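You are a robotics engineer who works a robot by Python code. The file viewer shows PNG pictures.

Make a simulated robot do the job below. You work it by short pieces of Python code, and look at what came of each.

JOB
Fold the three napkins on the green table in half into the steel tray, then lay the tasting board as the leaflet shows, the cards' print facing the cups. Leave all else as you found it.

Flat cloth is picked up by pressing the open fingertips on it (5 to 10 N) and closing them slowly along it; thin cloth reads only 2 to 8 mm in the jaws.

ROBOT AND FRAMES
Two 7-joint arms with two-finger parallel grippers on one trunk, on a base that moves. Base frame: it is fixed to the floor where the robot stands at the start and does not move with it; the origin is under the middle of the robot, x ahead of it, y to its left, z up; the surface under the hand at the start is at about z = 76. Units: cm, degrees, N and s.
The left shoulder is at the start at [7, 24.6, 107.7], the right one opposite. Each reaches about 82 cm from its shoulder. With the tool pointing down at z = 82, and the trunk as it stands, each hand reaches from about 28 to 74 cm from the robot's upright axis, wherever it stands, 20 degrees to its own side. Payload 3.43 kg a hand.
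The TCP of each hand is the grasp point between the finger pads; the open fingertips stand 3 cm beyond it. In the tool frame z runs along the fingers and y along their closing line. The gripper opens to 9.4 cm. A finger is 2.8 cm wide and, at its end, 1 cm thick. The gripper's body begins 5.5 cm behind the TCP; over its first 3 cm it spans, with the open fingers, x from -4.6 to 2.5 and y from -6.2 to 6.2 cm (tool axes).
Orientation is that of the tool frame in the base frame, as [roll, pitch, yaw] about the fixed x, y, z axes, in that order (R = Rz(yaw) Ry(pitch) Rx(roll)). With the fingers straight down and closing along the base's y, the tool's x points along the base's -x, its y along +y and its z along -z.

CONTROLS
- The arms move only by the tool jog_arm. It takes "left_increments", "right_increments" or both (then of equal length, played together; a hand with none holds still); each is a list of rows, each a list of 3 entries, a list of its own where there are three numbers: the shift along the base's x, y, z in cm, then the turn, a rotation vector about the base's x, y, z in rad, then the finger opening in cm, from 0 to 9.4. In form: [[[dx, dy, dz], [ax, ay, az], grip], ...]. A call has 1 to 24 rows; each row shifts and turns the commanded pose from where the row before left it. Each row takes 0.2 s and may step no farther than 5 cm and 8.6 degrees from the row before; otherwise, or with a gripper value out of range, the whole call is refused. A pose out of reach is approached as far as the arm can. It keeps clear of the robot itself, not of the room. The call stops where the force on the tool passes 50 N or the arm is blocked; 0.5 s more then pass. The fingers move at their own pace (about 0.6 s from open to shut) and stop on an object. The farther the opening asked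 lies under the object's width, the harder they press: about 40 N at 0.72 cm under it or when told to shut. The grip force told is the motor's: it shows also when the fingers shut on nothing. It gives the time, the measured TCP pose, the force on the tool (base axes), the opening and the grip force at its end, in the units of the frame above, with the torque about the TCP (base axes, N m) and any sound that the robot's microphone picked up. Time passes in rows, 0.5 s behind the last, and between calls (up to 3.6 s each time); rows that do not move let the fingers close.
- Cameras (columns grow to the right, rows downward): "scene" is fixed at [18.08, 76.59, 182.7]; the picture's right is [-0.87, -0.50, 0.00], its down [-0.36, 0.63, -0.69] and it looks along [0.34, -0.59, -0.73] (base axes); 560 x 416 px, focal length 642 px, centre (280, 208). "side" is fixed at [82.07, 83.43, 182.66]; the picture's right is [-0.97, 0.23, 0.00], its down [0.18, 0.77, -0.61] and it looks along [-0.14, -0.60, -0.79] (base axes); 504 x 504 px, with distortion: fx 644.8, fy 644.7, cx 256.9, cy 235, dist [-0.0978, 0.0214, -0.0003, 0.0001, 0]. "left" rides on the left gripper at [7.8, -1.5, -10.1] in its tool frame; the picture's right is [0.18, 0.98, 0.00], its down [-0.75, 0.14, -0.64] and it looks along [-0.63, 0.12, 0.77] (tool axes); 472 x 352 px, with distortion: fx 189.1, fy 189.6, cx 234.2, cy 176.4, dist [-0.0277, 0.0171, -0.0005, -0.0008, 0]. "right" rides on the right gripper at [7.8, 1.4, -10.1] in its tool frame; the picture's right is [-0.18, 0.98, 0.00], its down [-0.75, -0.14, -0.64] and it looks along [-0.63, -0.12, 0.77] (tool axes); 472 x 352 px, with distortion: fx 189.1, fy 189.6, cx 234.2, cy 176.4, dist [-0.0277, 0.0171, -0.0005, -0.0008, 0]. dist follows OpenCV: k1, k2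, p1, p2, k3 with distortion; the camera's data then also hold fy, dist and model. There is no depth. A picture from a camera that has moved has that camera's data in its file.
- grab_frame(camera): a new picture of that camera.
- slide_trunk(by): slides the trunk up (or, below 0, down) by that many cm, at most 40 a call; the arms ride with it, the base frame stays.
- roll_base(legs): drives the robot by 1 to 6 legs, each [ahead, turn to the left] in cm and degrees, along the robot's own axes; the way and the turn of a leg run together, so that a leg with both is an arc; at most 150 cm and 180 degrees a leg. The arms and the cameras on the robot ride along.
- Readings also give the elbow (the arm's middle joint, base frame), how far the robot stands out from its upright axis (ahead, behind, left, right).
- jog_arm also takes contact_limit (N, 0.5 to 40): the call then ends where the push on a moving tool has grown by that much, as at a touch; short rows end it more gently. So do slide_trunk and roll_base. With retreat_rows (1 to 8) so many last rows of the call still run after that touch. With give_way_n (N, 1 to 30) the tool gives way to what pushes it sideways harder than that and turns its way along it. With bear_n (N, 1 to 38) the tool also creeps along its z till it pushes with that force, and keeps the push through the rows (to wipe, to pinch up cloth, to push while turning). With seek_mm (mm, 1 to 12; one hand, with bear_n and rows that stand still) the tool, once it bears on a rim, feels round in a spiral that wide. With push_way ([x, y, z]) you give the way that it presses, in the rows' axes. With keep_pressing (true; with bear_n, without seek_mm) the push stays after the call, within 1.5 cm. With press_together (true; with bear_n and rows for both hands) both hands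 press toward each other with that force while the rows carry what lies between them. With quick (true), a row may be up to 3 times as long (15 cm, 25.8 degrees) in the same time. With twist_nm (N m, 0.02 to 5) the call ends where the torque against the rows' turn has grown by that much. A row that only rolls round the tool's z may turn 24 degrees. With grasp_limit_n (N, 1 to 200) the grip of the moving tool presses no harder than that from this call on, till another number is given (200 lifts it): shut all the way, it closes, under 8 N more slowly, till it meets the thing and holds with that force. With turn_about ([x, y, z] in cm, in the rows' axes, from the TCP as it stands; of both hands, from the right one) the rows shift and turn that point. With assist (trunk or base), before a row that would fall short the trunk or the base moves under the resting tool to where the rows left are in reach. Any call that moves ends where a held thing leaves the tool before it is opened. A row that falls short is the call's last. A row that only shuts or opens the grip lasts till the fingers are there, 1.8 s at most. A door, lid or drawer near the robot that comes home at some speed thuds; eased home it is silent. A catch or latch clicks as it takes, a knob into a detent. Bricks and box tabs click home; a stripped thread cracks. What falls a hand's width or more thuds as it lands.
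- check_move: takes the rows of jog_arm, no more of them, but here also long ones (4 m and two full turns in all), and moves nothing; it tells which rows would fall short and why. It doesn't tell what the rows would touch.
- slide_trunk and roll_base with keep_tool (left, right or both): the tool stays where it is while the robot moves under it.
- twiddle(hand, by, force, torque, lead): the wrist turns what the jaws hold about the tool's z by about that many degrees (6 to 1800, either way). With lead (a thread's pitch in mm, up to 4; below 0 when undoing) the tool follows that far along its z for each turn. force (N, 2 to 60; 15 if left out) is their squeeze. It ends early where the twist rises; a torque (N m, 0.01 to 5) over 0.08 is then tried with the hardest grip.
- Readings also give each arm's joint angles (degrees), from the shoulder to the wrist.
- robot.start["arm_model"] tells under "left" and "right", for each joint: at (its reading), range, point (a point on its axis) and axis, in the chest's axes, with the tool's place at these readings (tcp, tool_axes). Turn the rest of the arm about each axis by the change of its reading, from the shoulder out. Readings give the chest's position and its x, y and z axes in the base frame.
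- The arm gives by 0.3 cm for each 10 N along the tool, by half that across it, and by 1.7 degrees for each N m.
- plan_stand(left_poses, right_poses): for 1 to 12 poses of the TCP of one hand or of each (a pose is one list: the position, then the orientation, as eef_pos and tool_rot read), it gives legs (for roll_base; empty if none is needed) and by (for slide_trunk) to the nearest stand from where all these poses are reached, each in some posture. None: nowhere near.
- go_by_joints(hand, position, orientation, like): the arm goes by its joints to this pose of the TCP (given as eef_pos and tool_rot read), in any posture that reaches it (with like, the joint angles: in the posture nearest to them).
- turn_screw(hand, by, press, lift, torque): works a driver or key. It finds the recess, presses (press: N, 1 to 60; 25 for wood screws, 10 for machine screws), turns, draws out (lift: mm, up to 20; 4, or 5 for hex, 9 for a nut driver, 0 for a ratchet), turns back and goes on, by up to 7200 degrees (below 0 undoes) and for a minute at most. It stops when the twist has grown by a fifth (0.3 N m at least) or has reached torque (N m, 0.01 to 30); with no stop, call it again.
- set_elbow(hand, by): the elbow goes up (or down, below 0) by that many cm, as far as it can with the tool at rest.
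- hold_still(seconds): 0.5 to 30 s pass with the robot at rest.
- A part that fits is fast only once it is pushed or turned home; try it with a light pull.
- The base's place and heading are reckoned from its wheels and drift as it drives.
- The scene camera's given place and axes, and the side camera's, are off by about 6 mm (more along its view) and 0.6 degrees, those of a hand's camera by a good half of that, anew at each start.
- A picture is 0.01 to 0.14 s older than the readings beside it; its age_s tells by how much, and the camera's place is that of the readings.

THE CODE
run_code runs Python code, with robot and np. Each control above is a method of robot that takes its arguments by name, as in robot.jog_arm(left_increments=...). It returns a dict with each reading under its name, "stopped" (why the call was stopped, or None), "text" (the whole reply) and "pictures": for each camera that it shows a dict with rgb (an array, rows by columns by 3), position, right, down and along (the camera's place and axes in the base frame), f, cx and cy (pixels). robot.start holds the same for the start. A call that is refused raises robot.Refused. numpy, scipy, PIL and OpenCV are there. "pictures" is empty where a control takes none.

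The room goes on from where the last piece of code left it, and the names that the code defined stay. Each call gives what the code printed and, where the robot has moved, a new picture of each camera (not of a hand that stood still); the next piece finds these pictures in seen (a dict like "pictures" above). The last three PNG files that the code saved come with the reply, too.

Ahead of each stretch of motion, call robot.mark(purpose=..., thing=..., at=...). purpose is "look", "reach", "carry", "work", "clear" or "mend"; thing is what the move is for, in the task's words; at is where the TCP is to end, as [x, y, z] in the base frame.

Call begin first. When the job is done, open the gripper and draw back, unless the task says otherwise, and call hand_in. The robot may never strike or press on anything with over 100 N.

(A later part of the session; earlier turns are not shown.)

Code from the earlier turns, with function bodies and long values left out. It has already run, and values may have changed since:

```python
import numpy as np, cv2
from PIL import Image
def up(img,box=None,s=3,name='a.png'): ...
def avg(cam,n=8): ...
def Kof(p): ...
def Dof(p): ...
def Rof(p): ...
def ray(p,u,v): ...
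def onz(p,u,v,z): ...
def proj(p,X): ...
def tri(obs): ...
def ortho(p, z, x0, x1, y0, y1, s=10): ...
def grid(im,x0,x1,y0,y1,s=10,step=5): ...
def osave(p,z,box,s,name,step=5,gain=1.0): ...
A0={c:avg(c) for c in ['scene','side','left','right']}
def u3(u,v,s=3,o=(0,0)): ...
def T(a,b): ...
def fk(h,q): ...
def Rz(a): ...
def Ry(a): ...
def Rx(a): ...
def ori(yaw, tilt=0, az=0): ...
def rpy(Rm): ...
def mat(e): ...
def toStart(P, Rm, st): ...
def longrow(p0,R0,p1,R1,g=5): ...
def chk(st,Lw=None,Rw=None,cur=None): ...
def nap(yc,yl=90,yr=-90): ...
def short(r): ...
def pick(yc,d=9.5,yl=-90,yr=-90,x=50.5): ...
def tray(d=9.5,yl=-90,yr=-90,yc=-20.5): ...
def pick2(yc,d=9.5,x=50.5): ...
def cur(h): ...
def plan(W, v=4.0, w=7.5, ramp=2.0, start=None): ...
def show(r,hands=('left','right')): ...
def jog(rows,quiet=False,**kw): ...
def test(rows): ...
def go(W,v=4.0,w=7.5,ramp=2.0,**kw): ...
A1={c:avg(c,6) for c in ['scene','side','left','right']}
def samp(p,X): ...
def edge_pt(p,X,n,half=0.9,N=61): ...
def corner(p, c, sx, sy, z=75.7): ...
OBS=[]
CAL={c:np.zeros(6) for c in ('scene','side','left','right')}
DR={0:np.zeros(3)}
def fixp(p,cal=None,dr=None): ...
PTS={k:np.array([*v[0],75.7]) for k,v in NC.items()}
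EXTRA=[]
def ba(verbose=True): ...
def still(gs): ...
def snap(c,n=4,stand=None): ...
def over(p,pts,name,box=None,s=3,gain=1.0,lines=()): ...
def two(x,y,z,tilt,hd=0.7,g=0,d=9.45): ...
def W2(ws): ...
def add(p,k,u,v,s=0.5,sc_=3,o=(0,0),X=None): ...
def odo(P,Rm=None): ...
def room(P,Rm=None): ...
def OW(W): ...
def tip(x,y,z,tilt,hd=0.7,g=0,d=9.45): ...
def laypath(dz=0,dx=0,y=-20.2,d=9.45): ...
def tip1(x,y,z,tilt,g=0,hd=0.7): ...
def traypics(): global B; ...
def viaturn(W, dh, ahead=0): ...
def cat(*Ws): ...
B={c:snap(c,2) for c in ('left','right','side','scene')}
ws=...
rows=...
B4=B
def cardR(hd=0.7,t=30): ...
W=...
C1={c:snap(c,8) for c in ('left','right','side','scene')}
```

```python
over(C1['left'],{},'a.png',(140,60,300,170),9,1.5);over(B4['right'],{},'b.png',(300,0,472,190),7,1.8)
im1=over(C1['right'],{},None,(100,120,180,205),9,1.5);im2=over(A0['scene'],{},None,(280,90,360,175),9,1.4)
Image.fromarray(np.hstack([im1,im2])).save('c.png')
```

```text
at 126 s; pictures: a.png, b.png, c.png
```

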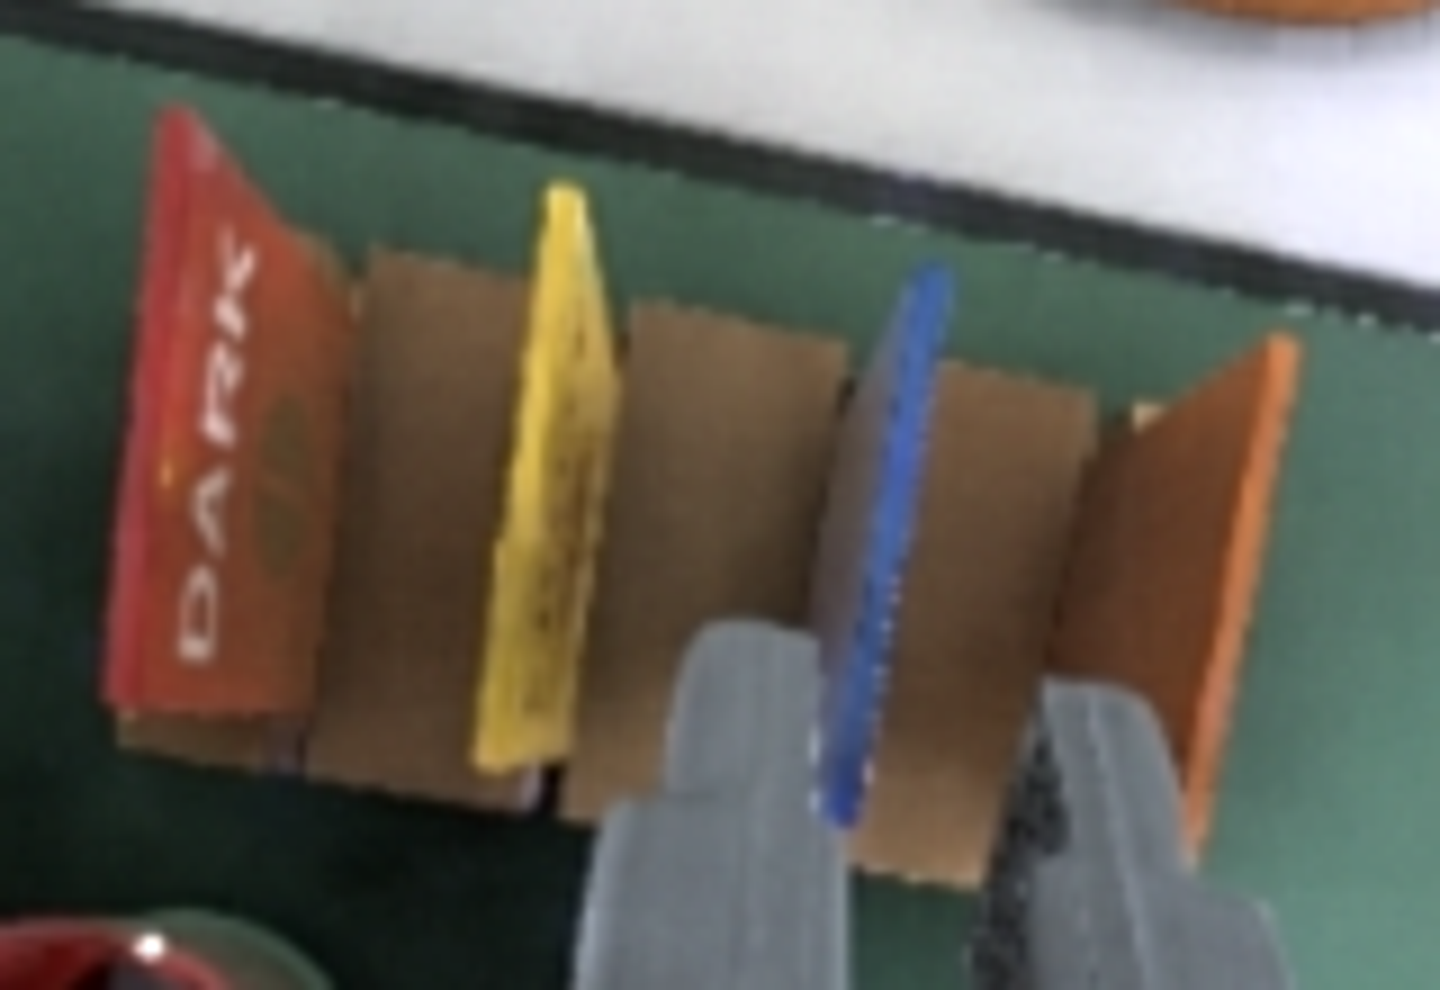

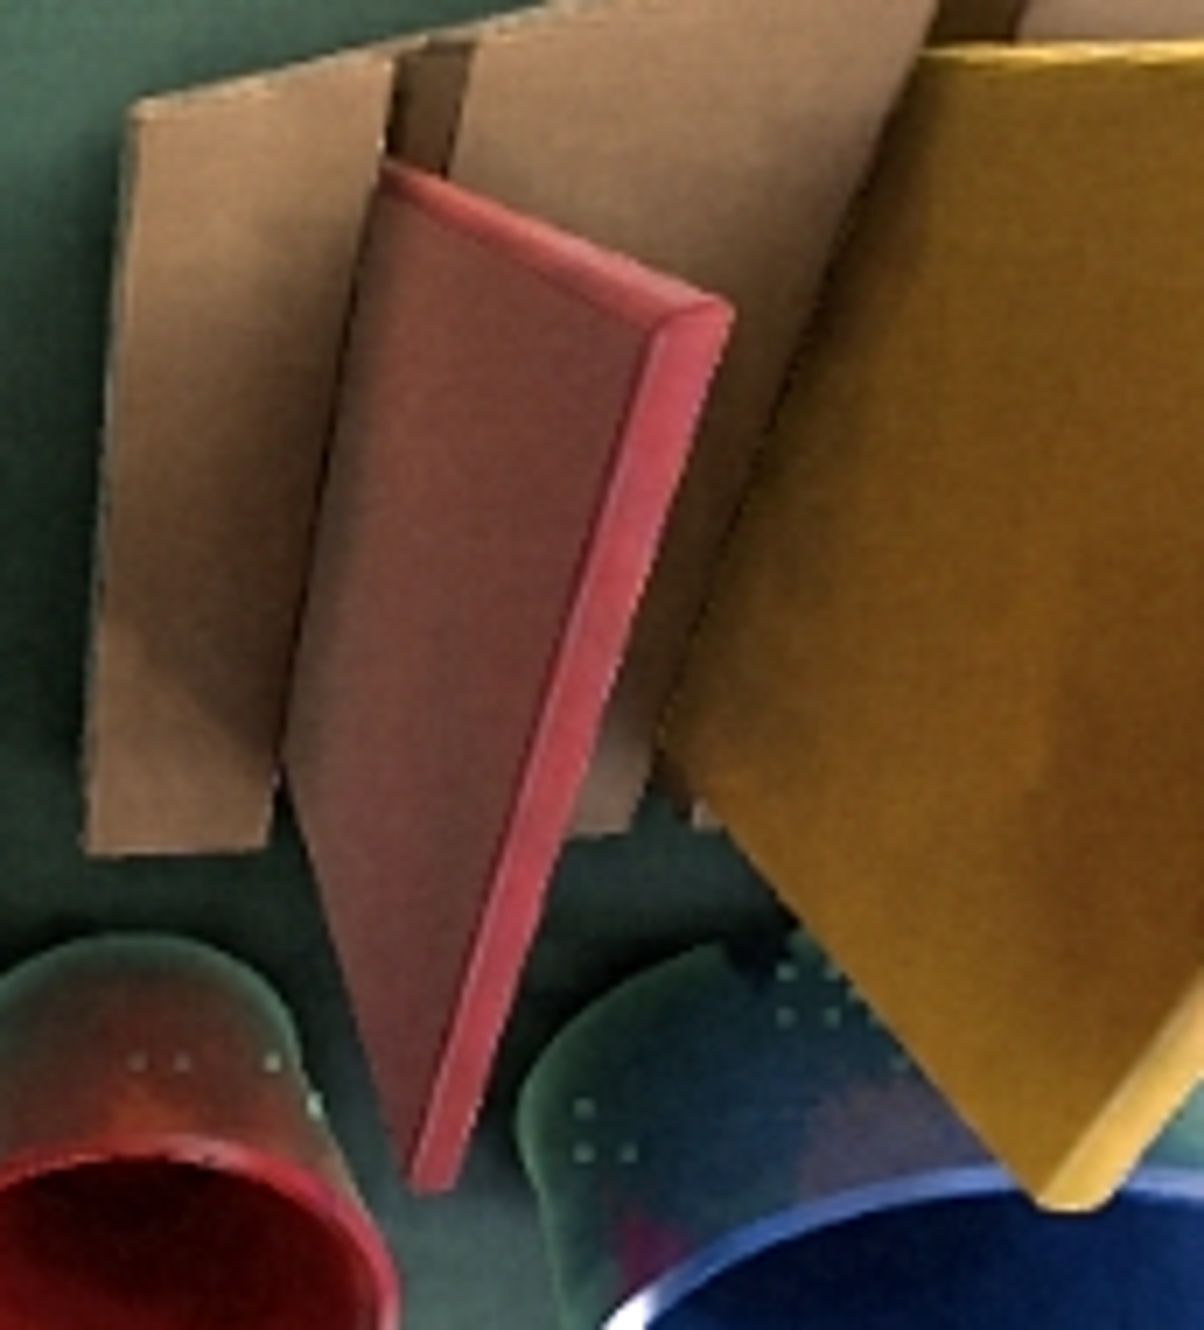

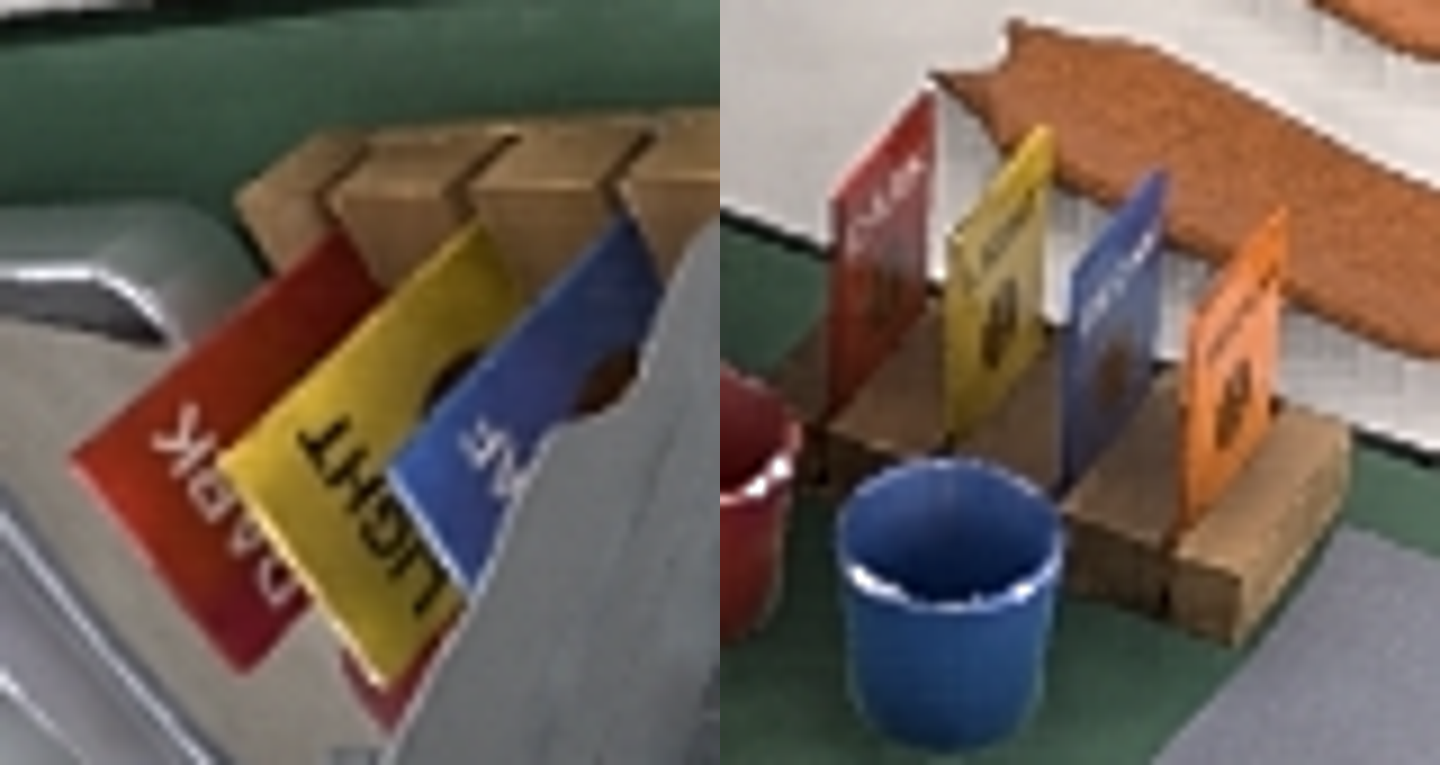

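```python
X0={'r':76.4,'y':72.8,'b':69.2,'o':65.6}
def cX(k): return (X0[k[1]],-36.2 if k[2]=='R' else -30.7,86)
for k,a in {'CrR':(175,103),'CrL':(122,708),'CyR':(563,182),'CyL':(492,772),'CbR':(936,262),'CbL':(836,828),'CoR':(1285,333)}.items(): add(C1['left'],k,*a,s=0.35,sc_=9,o=(140,60),X=cX(k))
for k,a in {'CrR':(692,312),'CrL':(430,1194),'CyL':(1072,1212)}.items(): add(B4['right'],k,*a,s=0.7,sc_=7,o=(300,0),X=cX(k))
for k,a in {'CrR':(68,460),'CrL':(243,675),'CyR':(218,463),'CyL':(385,690),'CbR':(385,470)}.items(): add(C1['right'],k,*a,s=0.5,sc_=9,o=(100,120),X=cX(k))
for k,a in {'CrR':(928,90),'CrL':(833,193),'CyR':(1043,126),'CyL':(950,233),'CbR':(1160,168),'CbL':(1073,268),'CoR':(1281,205),'CoL':(1192,314)}.items(): add(A0['scene'],k,a[0]-720,a[1],s=0.5,sc_=9,o=(280,90),X=cX(k))
OBS[:]=[o for o in OBS if o[1]!='CoL']
TL=cur('left')
def fing(cal,dr,zt,P,p=C1['left'],TL=TL):
    q=fixp(p,cal,{p['stand']:np.zeros(3)});out=[]
    for a in [(819,637),(1042,680)]:
        o,d=ray(q,*u3(*a,9,(140,60)));o=TL[1].T@(o-TL[0]);d=TL[1].T@d;out.append(o+d*(2.95-o[2])/d[2])
    fing.last=out
    return [(out[0][1]+out[1][1])/2/0.04,(out[0][0]+out[1][0]-2*1.25)/2/0.2]
fing(CAL,DR,0,0);print(fing.last)
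EXTRA[:]=[fing];DR.pop(2,None)
ba();fing(CAL,DR,0,0);print(fing.last)
for k in sorted(PTS):
    if k[0] in 'Ck': print(k,PTS[k])
print(onz(fixp(C1['left']),*u3(1190,868,9,(140,60)),86))
```

```text
[array([ 1.25, -0.85,  2.95]), array([1.22, 1.09, 2.95])]
rms 0.4206281256148534 zt 76.05919351004118
scene [ 0.1   0.06  0.83 -0.15  0.02  0.3 ]
side [ 0.25 -0.03 -1.05  0.08  0.07  0.16]
left [-0.43 -0.1   0.08 -0.17  0.11 -0.15]
right [ 0.3  -0.11  0.    0.52 -0.08 -0.09]
{0: array([0., 0., 0.]), 1: array([0.26, 0.09, 0.1 ]), 3: array([ 0.28, -0.08,  0.19])}
[array([ 1.32, -0.93,  2.95]), array([1.29, 0.98, 2.95])]
CbL [ 69.55 -30.74  86.28]
CbR [ 69.56 -36.12  86.04]
CoL [ 65.6 -30.7  86. ]
CoR [ 66.05 -36.24  85.94]
CrL [ 76.44 -30.63  85.98]
CrR [ 76.58 -36.03  85.99]
CyL [ 72.92 -30.69  86.  ]
CyR [ 73.09 -36.09  86.01]
kb [ 67.39 -14.34  78.97]
ko [66.68 -5.21 79.06]
kr [73.35  6.99 79.04]
ky [ 76.95 -16.2   78.88]
[ 65.88 -30.98  86.  ]
at 126 s; pictures: none, as the robot has not moved
```

```python
sc,sd=fixp(A0['scene']),fixp(A0['side'])
print('board',T((701,833),(760,814)),T((541,757),(568,845)),T((584,773),(618,835)))
osave(sd,79.0,(64,81,10,52),34,'a.png',step=1,gain=1.3);osave(sc,79.0,(64,81,10,52),34,'b.png',step=1,gain=1.2)
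osave(fixp(A1['left']),79.0,(64,81,10,52),34,'c.png',step=1,gain=1.2)
```

```text
board (array([65.67, 13.06, 78.  ]), array([0.06, 0.06])) (array([78.49, 13.33, 78.86]), array([0.14, 0.14])) (array([75.17, 13.01, 78.63]), array([0.02, 0.02]))
at 126 s; pictures: a.png, b.png, c.png
```

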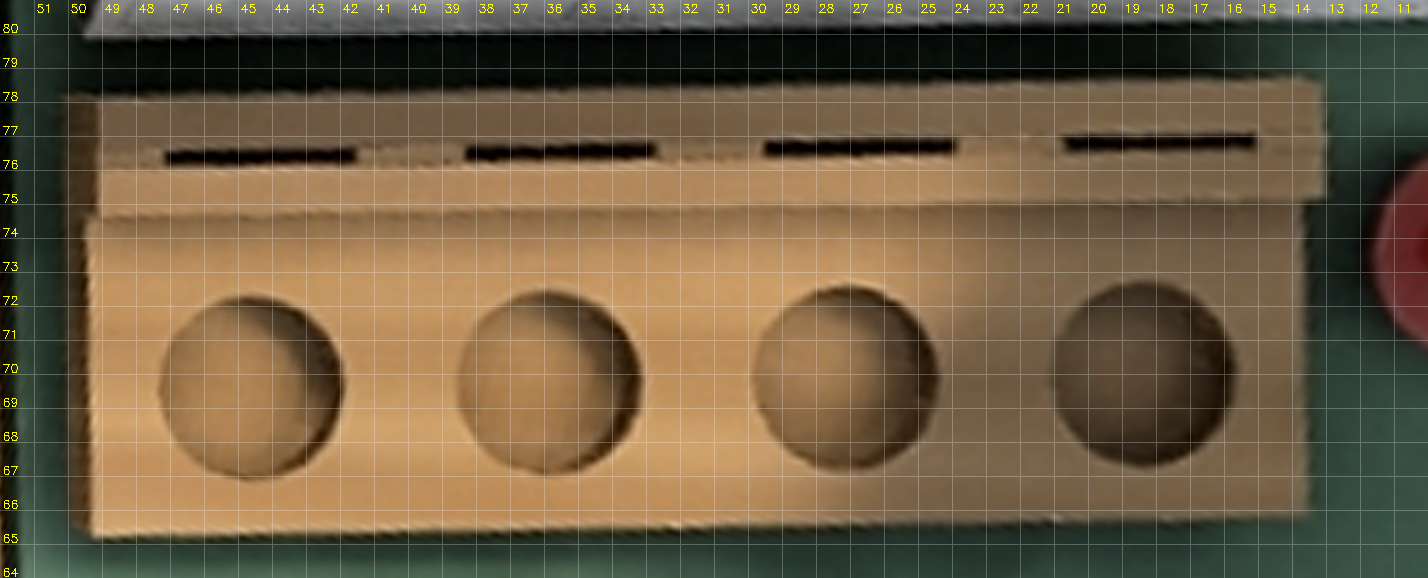

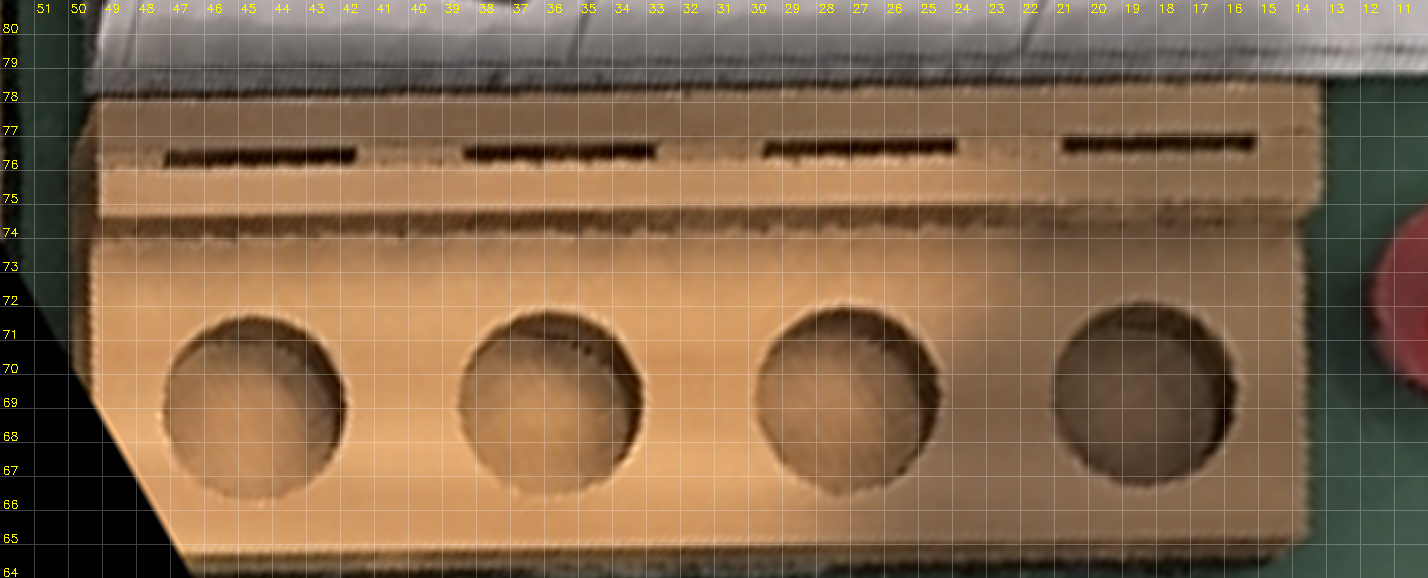

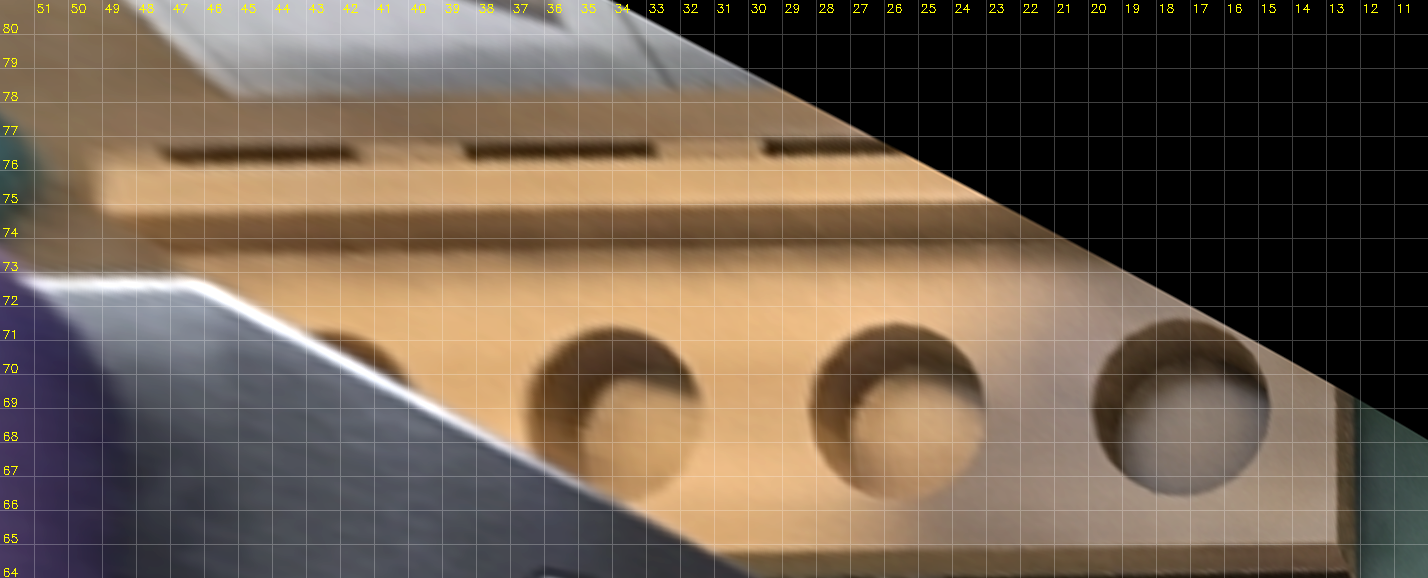

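```python
def o2w(u,v,box=(64,81,10,52),s=34,z=79.0): return np.array([box[1]-v/s,box[3]-u/s,z])
ends={'side':{'S3L':(165,158),'S3R':(356,155),'S2L':(465,154),'S2R':(656,150),'S1L':(765,149),'S1R':(956,146),'S0L':(1065,144),'S0R':(1256,142)},
      'scene':{'S3L':(165,159),'S3R':(356,155),'S2L':(464,154),'S2R':(656,151),'S1L':(764,150),'S1R':(957,146),'S0L':(1063,145),'S0R':(1256,142)}}
for c,p in (('side',sd),('scene',sc)):
    for k,a in ends[c].items():
        X=o2w(*a);OBS.append((A0[c],k,proj(p,X)[0],0.3));PTS.setdefault(k,X)
pl=fixp(A1['left'])
for k,a in {'S3L':(165,155),'S3R':(356,152),'S2L':(465,152),'S2R':(656,149),'S1L':(764,147)}.items(): OBS.append((A1['left'],k,proj(pl,o2w(*a))[0],0.4))
ba()
for k in sorted(PTS):
    if k[0] in 'SC': print(k,PTS[k])
CARD={k:(PTS['C%sL'%k]+PTS['C%sR'%k])/2 for k in 'bry'};CARD['o']=PTS['CoR']+[-0.08,2.7,0]
print(CARD)
def cardgrasp(k): return np.array([CARD[k][0],CARD[k][1]+0.6,84.4])
CR=cardR(1.2);g=cardgrasp('b')
robot.mark(purpose='reach',thing='blue card',at=list(odo(g)))
r=go(OW({'left':[(g-4.2*CR[:,2],CR,1.73),(g,CR,1.73)]}),v=2)
C2=snap('left',4)
r=jog({'left':still([0,0])})
print(room(*cur('left'))[0])
C3=snap('left',6)
over(C2,{},'a.png',(150,20,330,220),5,1.5);over(C3,{},'b.png',(150,20,330,220),5,1.5)
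```

```text
rms 0.3846791575344937 zt 76.04518123389757
scene [ 0.11  0.01  0.82 -0.17  0.02  0.33]
side [ 0.2  -0.05 -1.06  0.06  0.09  0.17]
left [-0.45 -0.09  0.1  -0.14  0.15 -0.16]
right [ 0.3  -0.12  0.02  0.52 -0.07 -0.08]
{0: array([0., 0., 0.]), 1: array([0.26, 0.1 , 0.06]), 3: array([ 0.27, -0.07,  0.17])}
CbL [ 69.54 -30.75  86.26]
CbR [ 69.54 -36.12  86.02]
CoL [ 65.6 -30.7  86. ]
CoR [ 66.03 -36.24  85.91]
CrL [ 76.42 -30.64  85.96]
CrR [ 76.56 -36.03  85.97]
CyL [ 72.91 -30.69  85.99]
CyR [ 73.07 -36.1   85.99]
S0L [76.77 20.69 78.97]
S0R [76.83 15.06 78.99]
S1L [76.62 29.51 79.  ]
S1R [76.72 23.86 78.99]
S2L [76.5  38.33 78.98]
S2R [76.59 32.7  78.98]
S3L [76.38 47.14 78.97]
S3R [76.47 41.52 78.99]
{'b': array([ 69.54, -33.43,  86.14]), 'r': array([ 76.49, -33.34,  85.96]), 'y': array([ 72.99, -33.39,  85.99]), 'o': array([ 65.95, -33.54,  85.91])}
left [69.16, -32.82, 84.4] [179.9, -30.2, -89.0] F [-0.3, 0.3, 0.2] w 1.73 0.0 elb [65.7, 9.8, 106.1]
left joints allow a turn about the tool's z of: [150.0, -230.0] | robot x, y, heading: [24.06, -2.27, -17.7] chest z 107.47 t 128.1
left [69.15, -32.85, 84.4] [179.9, -30.2, -89.0] F [-0.4, 0.5, 0.5] w 0.65 40.1 elb [65.7, 9.7, 106.1]
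left joints allow a turn about the tool's z of: [150.0, -230.0] | robot x, y, heading: [24.06, -2.27, -17.7] chest z 107.47 t 128.9
[ 69.51 -32.79  84.4 ]
at 129 s; pictures: scene, left, side, a.png, b.png
```

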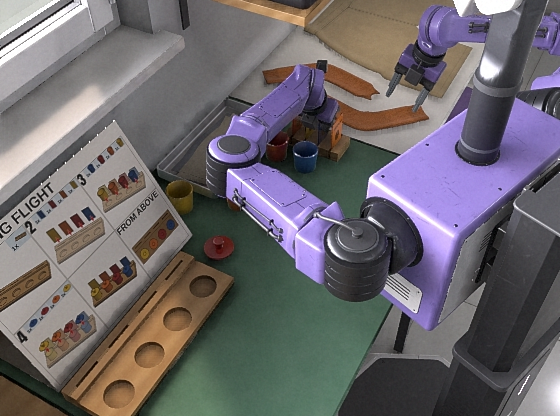

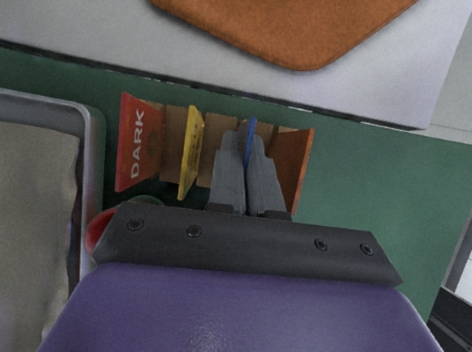

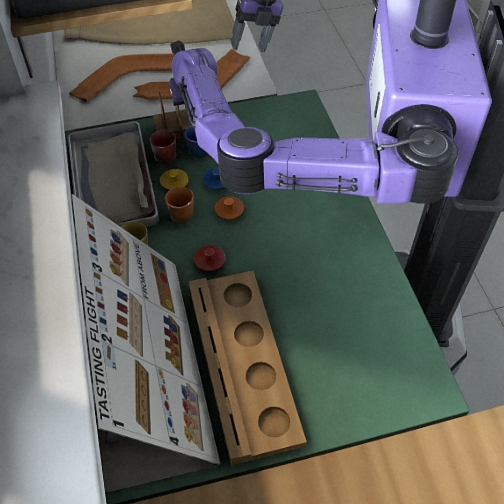

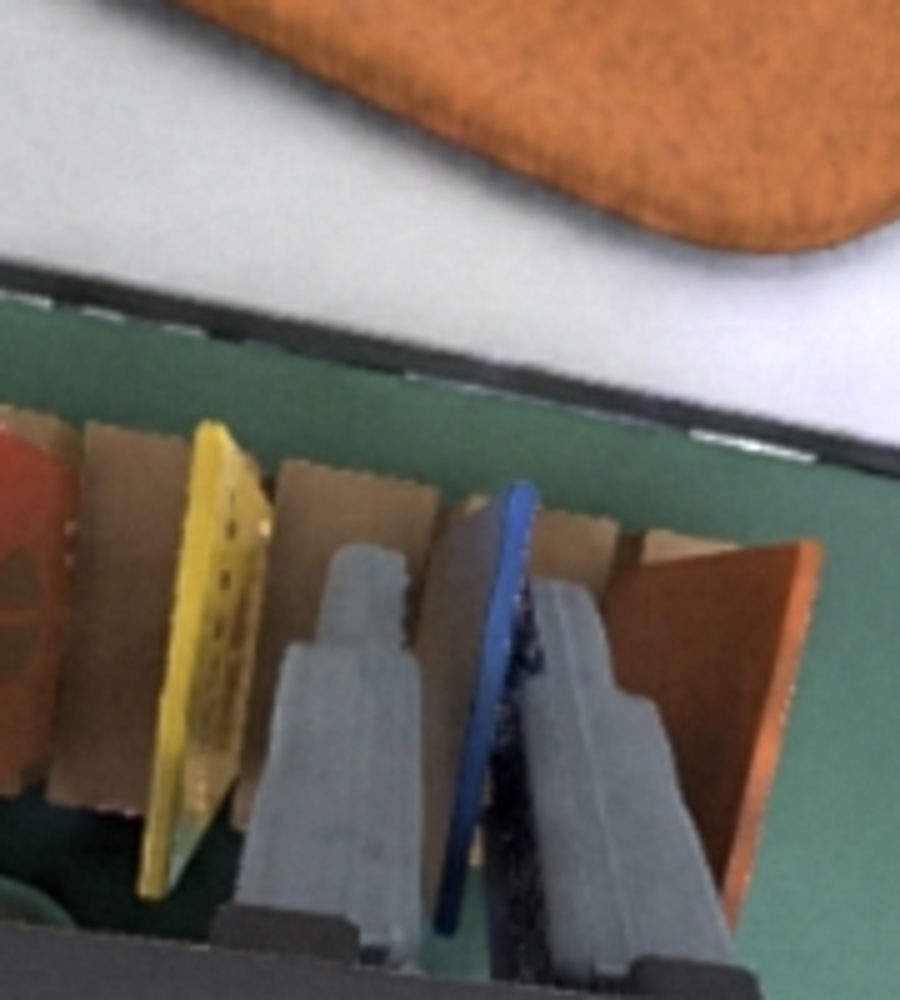

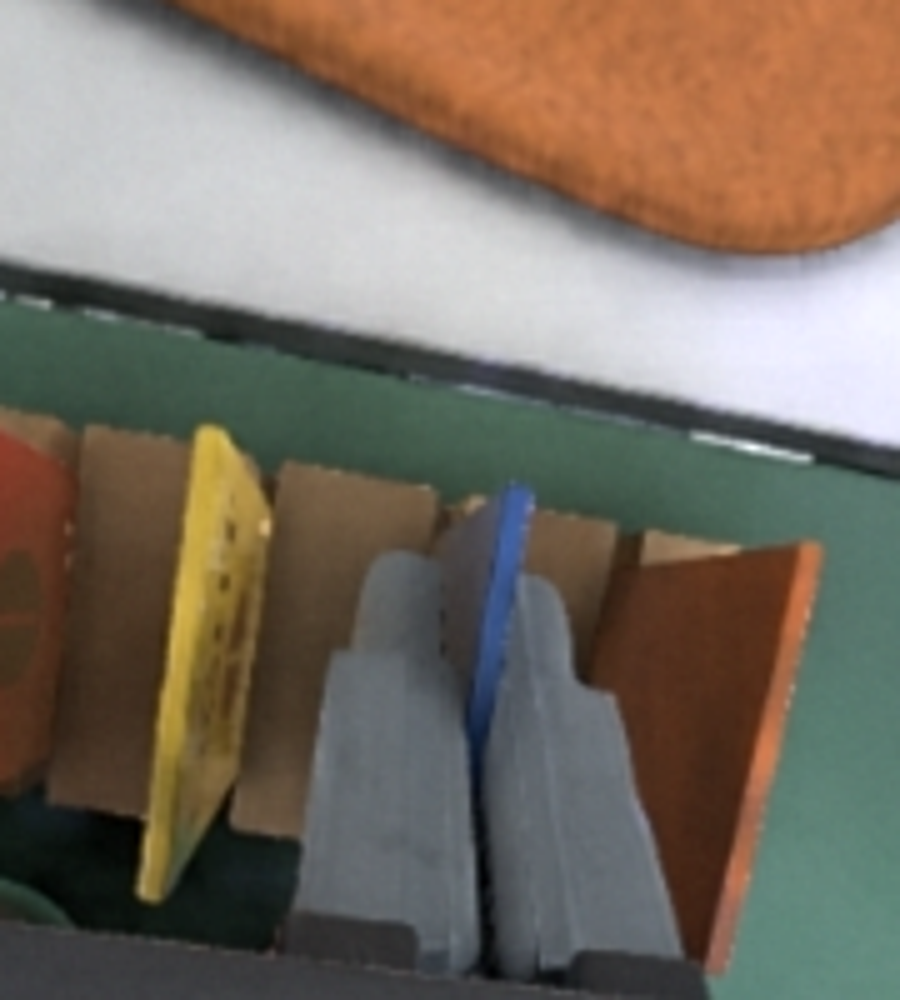

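```python
SL={i:(PTS['S%dL'%i]+PTS['S%dR'%i])/2 for i in range(4)}
gp,gR=room(*cur('left'));HOLD={'p':gR.T@(CARD['b']*[1,1,0]+[0,0,86]-gp),'R':gR.T@Rz(1.2)}
def cardpose(i,ztop,dx=0,dy=0,hd=0.9):
    Rm=Rz(hd)@HOLD['R'].T; c=np.array([SL[i][0]+dx,SL[i][1]+dy,ztop]); return c-Rm@HOLD['p'],Rm
robot.mark(purpose='carry',thing='blue card',at=list(odo(cardpose(0,86.2)[0])))
r=go(OW({'left':[(gp+[0,0,3],gR,0)]}),v=1.2,ramp=1.5)
if r and not r['stopped']:
    p1,R1=cardpose(0,90.5)
    r=go(OW({'left':[(gp+[0,0.8,6.6],gR,0),(np.array([71,-20,91.5]),gR,0),(np.array([75.5,6,91.3]),R1,0),(p1,R1,0)]}),v=4,ramp=2.5)
    E={c:snap(c,8) for c in ('left','side','scene')}
    over(E['left'],{k:PTS[k] for k in PTS if k[0]=='S'},'a.png',(130,20,350,230),6,1.2);up(E['side']['rgb'],(140,190,300,350),7,'b.png');up(E['scene']['rgb'],(110,170,270,330),7,'c.png')
```

```text
left [69.22, -32.87, 87.33] [179.9, -30.2, -89.0] F [-0.8, 1.0, 0.2] w 0.65 40.4 elb [65.8, 9.9, 107.6]
left joints allow a turn about the tool's z of: [150.0, -230.0] | robot x, y, heading: [24.06, -2.27, -17.7] chest z 107.47 t 130.3
left [76.54, 18.45, 88.98] [179.8, -30.0, -89.3] F [-1.0, 1.0, -0.4] w 0.65 39.9 elb [48.4, 46.4, 107.0]
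left joints allow a turn about the tool's z of: [90.0, -250.0] | robot x, y, heading: [24.06, -2.27, -17.7] chest z 107.47 t 134.4
at 134 s; pictures: scene, left, side, a.png, b.png, c.png
```

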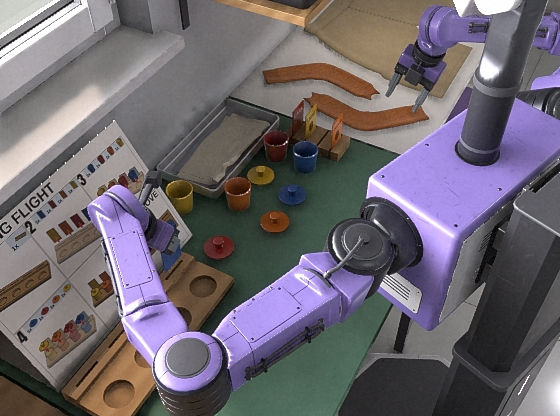

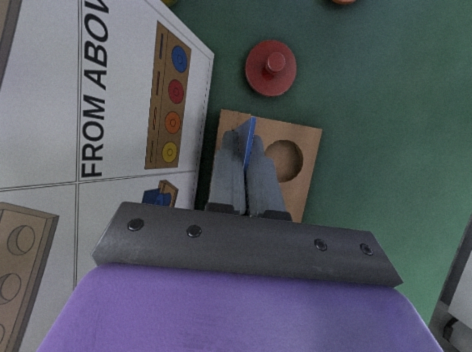

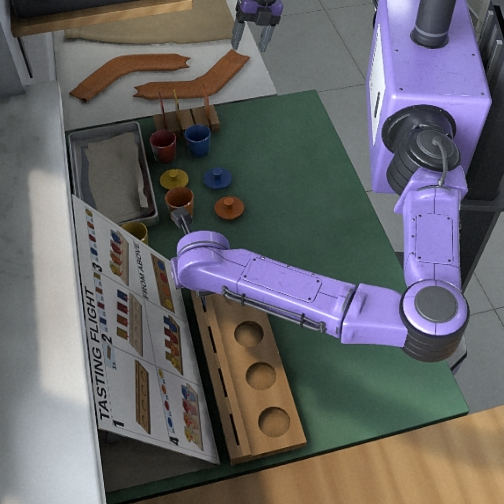

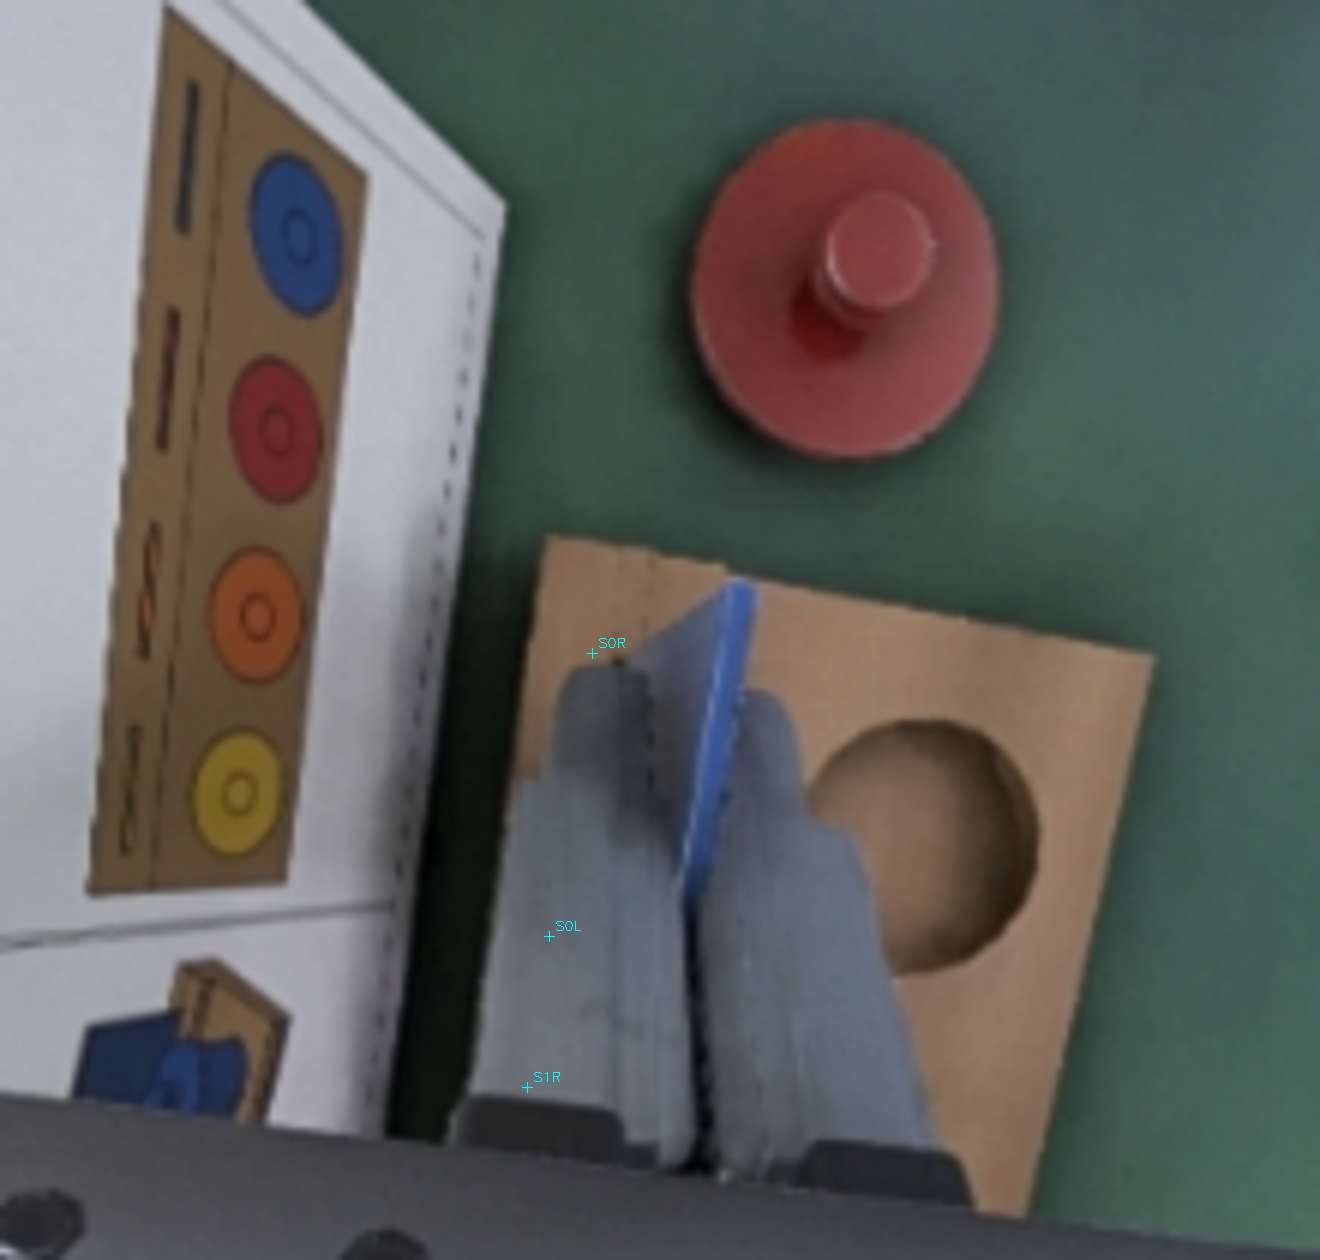

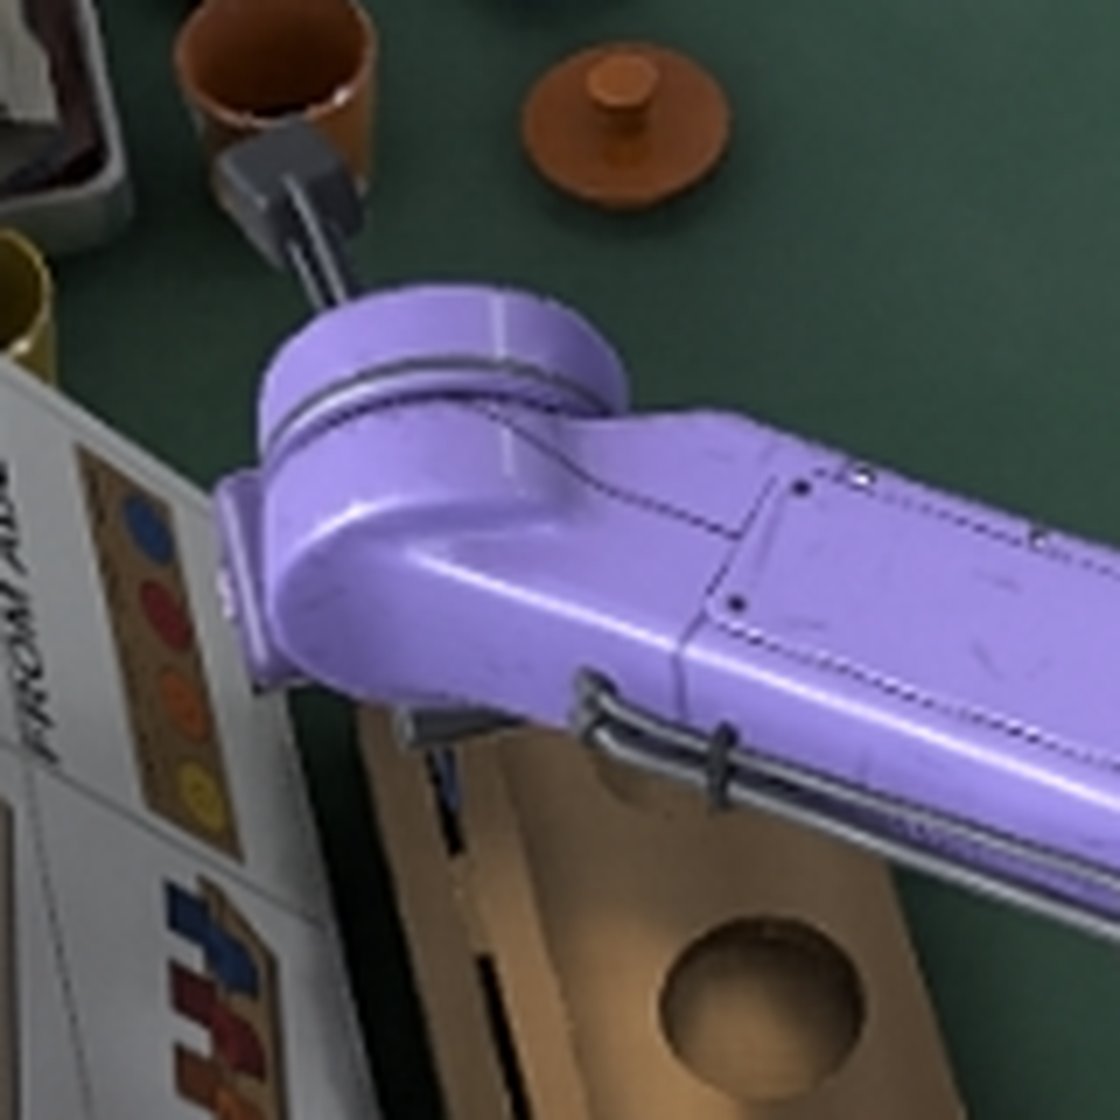

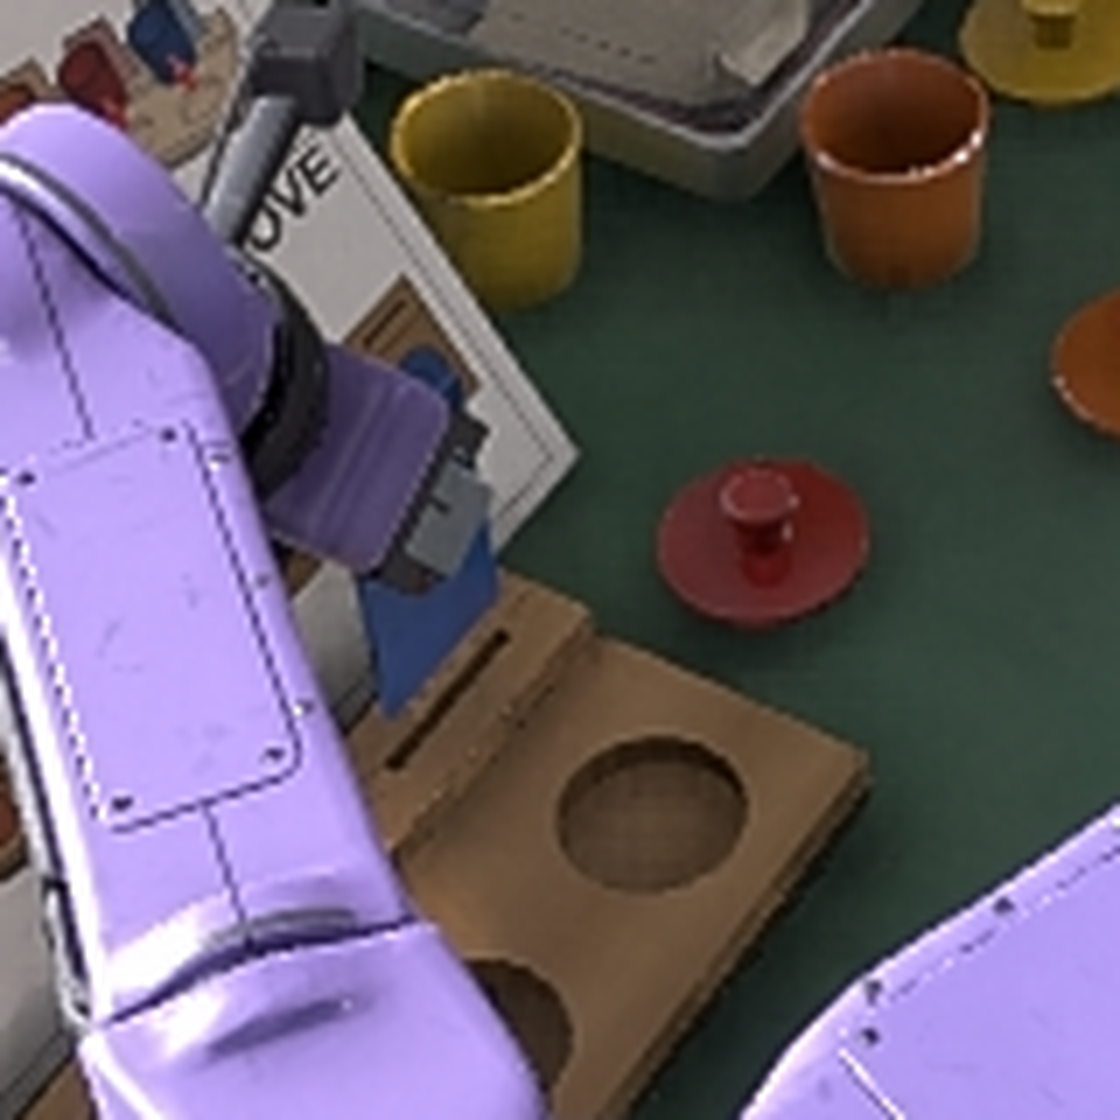

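```python
pl=fixp(E['left']);print(E['left']['position'],E['left']['age_s'],cur('left'))
for k,a in [('kr',(880,250)),('lBR',(508,203)),('S0R',(618,660))]:
    print(k,PTS[k],onz(pl,*u3(*a,6,(130,20)),PTS[k][2]))
print('rail corner',onz(pl,*u3(548,535,6,(130,20)),79),'near corner',onz(pl,*u3(1155,655,6,(130,20)),77.9),'seam',onz(pl,*u3(640,551,6,(130,20)),79))
ps=fixp(E['scene']);pd=fixp(E['side'])
print('card BL',tri([(ps,*u3(388,716,7,(110,170))),(pd,*u3(452,812,7,(140,190)))]))
print('slot L',tri([(ps,*u3(390,768,7,(110,170))),(pd,*u3(457,853,7,(140,190)))]))
print(room(*cur('left')))
```

```text
[ 78.07  16.82 101.61] 0.028 (array([76.54, 18.45, 88.98]), array([[ 0.01, -1.  ,  0.  ],
       [-0.87, -0.01, -0.5 ],
       [ 0.5 ,  0.  , -0.87]]))
kr [73.36  6.98 79.02] [73.41  7.   79.02]
lBR [80.47  6.77 76.32] [80.48  6.62 76.32]
S0R [76.83 15.06 78.99] [76.94 15.24 78.99]
rail corner [78.65 13.22 79.  ] near corner [65.54 12.92 77.9 ] seam [76.88 13.17 79.  ]
card BL (array([76.78, 20.45, 80.93]), [0.10700027617035976, 0.10700027617034104])
slot L (array([76.79, 20.7 , 78.99]), [0.02419608576774496, 0.02419608576776067])
(array([76.75, 18.54, 88.98]), array([[ 0.01, -1.  ,  0.  ],
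       [-0.87, -0.01, -0.5 ],
       [ 0.5 ,  0.  , -0.87]]))
at 134 s; pictures: none, as the robot has not moved
```

```python
def onplane(p,uv,P0,n):
    o,d=ray(p,*uv);return o+d*((P0-o)@n)/(d@n)
def cardlines(H=9.6):
    gp,gR=room(*cur('left'));c=gp+gR@HOLD['p'];Q=gR@HOLD['R']
    f=lambda x:np.array([c+Q@[x,a,b] for a,b in [(2.7,0),(-2.7,0),(-2.7,-H),(2.7,-H),(2.7,0)]])
    return [f(0.15),f(-0.15)]
def slotlines(i):
    Q=Rz(0.9);return [np.array([SL[i]+Q@[a,b,0] for a,b in [(.22,2.81),(.22,-2.81),(-.22,-2.81),(-.22,2.81),(.22,2.81)]])]
def sight(i,E):
    ims=[]
    for c,s,h in (('scene',14,25),('side',14,25),('left',7,50)):
        p=fixp(E[c]);u=proj(p,SL[i]+[0,0,1.0 if c!='left' else 4])[0].astype(int);box=(u[0]-h,u[1]-h,u[0]+h,u[1]+h)
        ims.append(np.vstack([over(p,{},None,box,s,1.6),over(p,{},None,box,s,1.6,cardlines()+slotlines(i))]))
    Image.fromarray(np.hstack(ims)).save('a.png')
sight(0,E);print(cardlines())
```

```text
[array([[76.89, 20.58, 90.59],
       [76.97, 15.18, 90.57],
       [76.95, 15.22, 80.97],
       [76.87, 20.62, 80.99],
       [76.89, 20.58, 90.59]]), array([[76.59, 20.58, 90.59],
       [76.67, 15.18, 90.57],
       [76.65, 15.21, 80.97],
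       [76.57, 20.61, 80.99],
       [76.59, 20.58, 90.59]])]
at 134 s; pictures: none, as the robot has not moved
```

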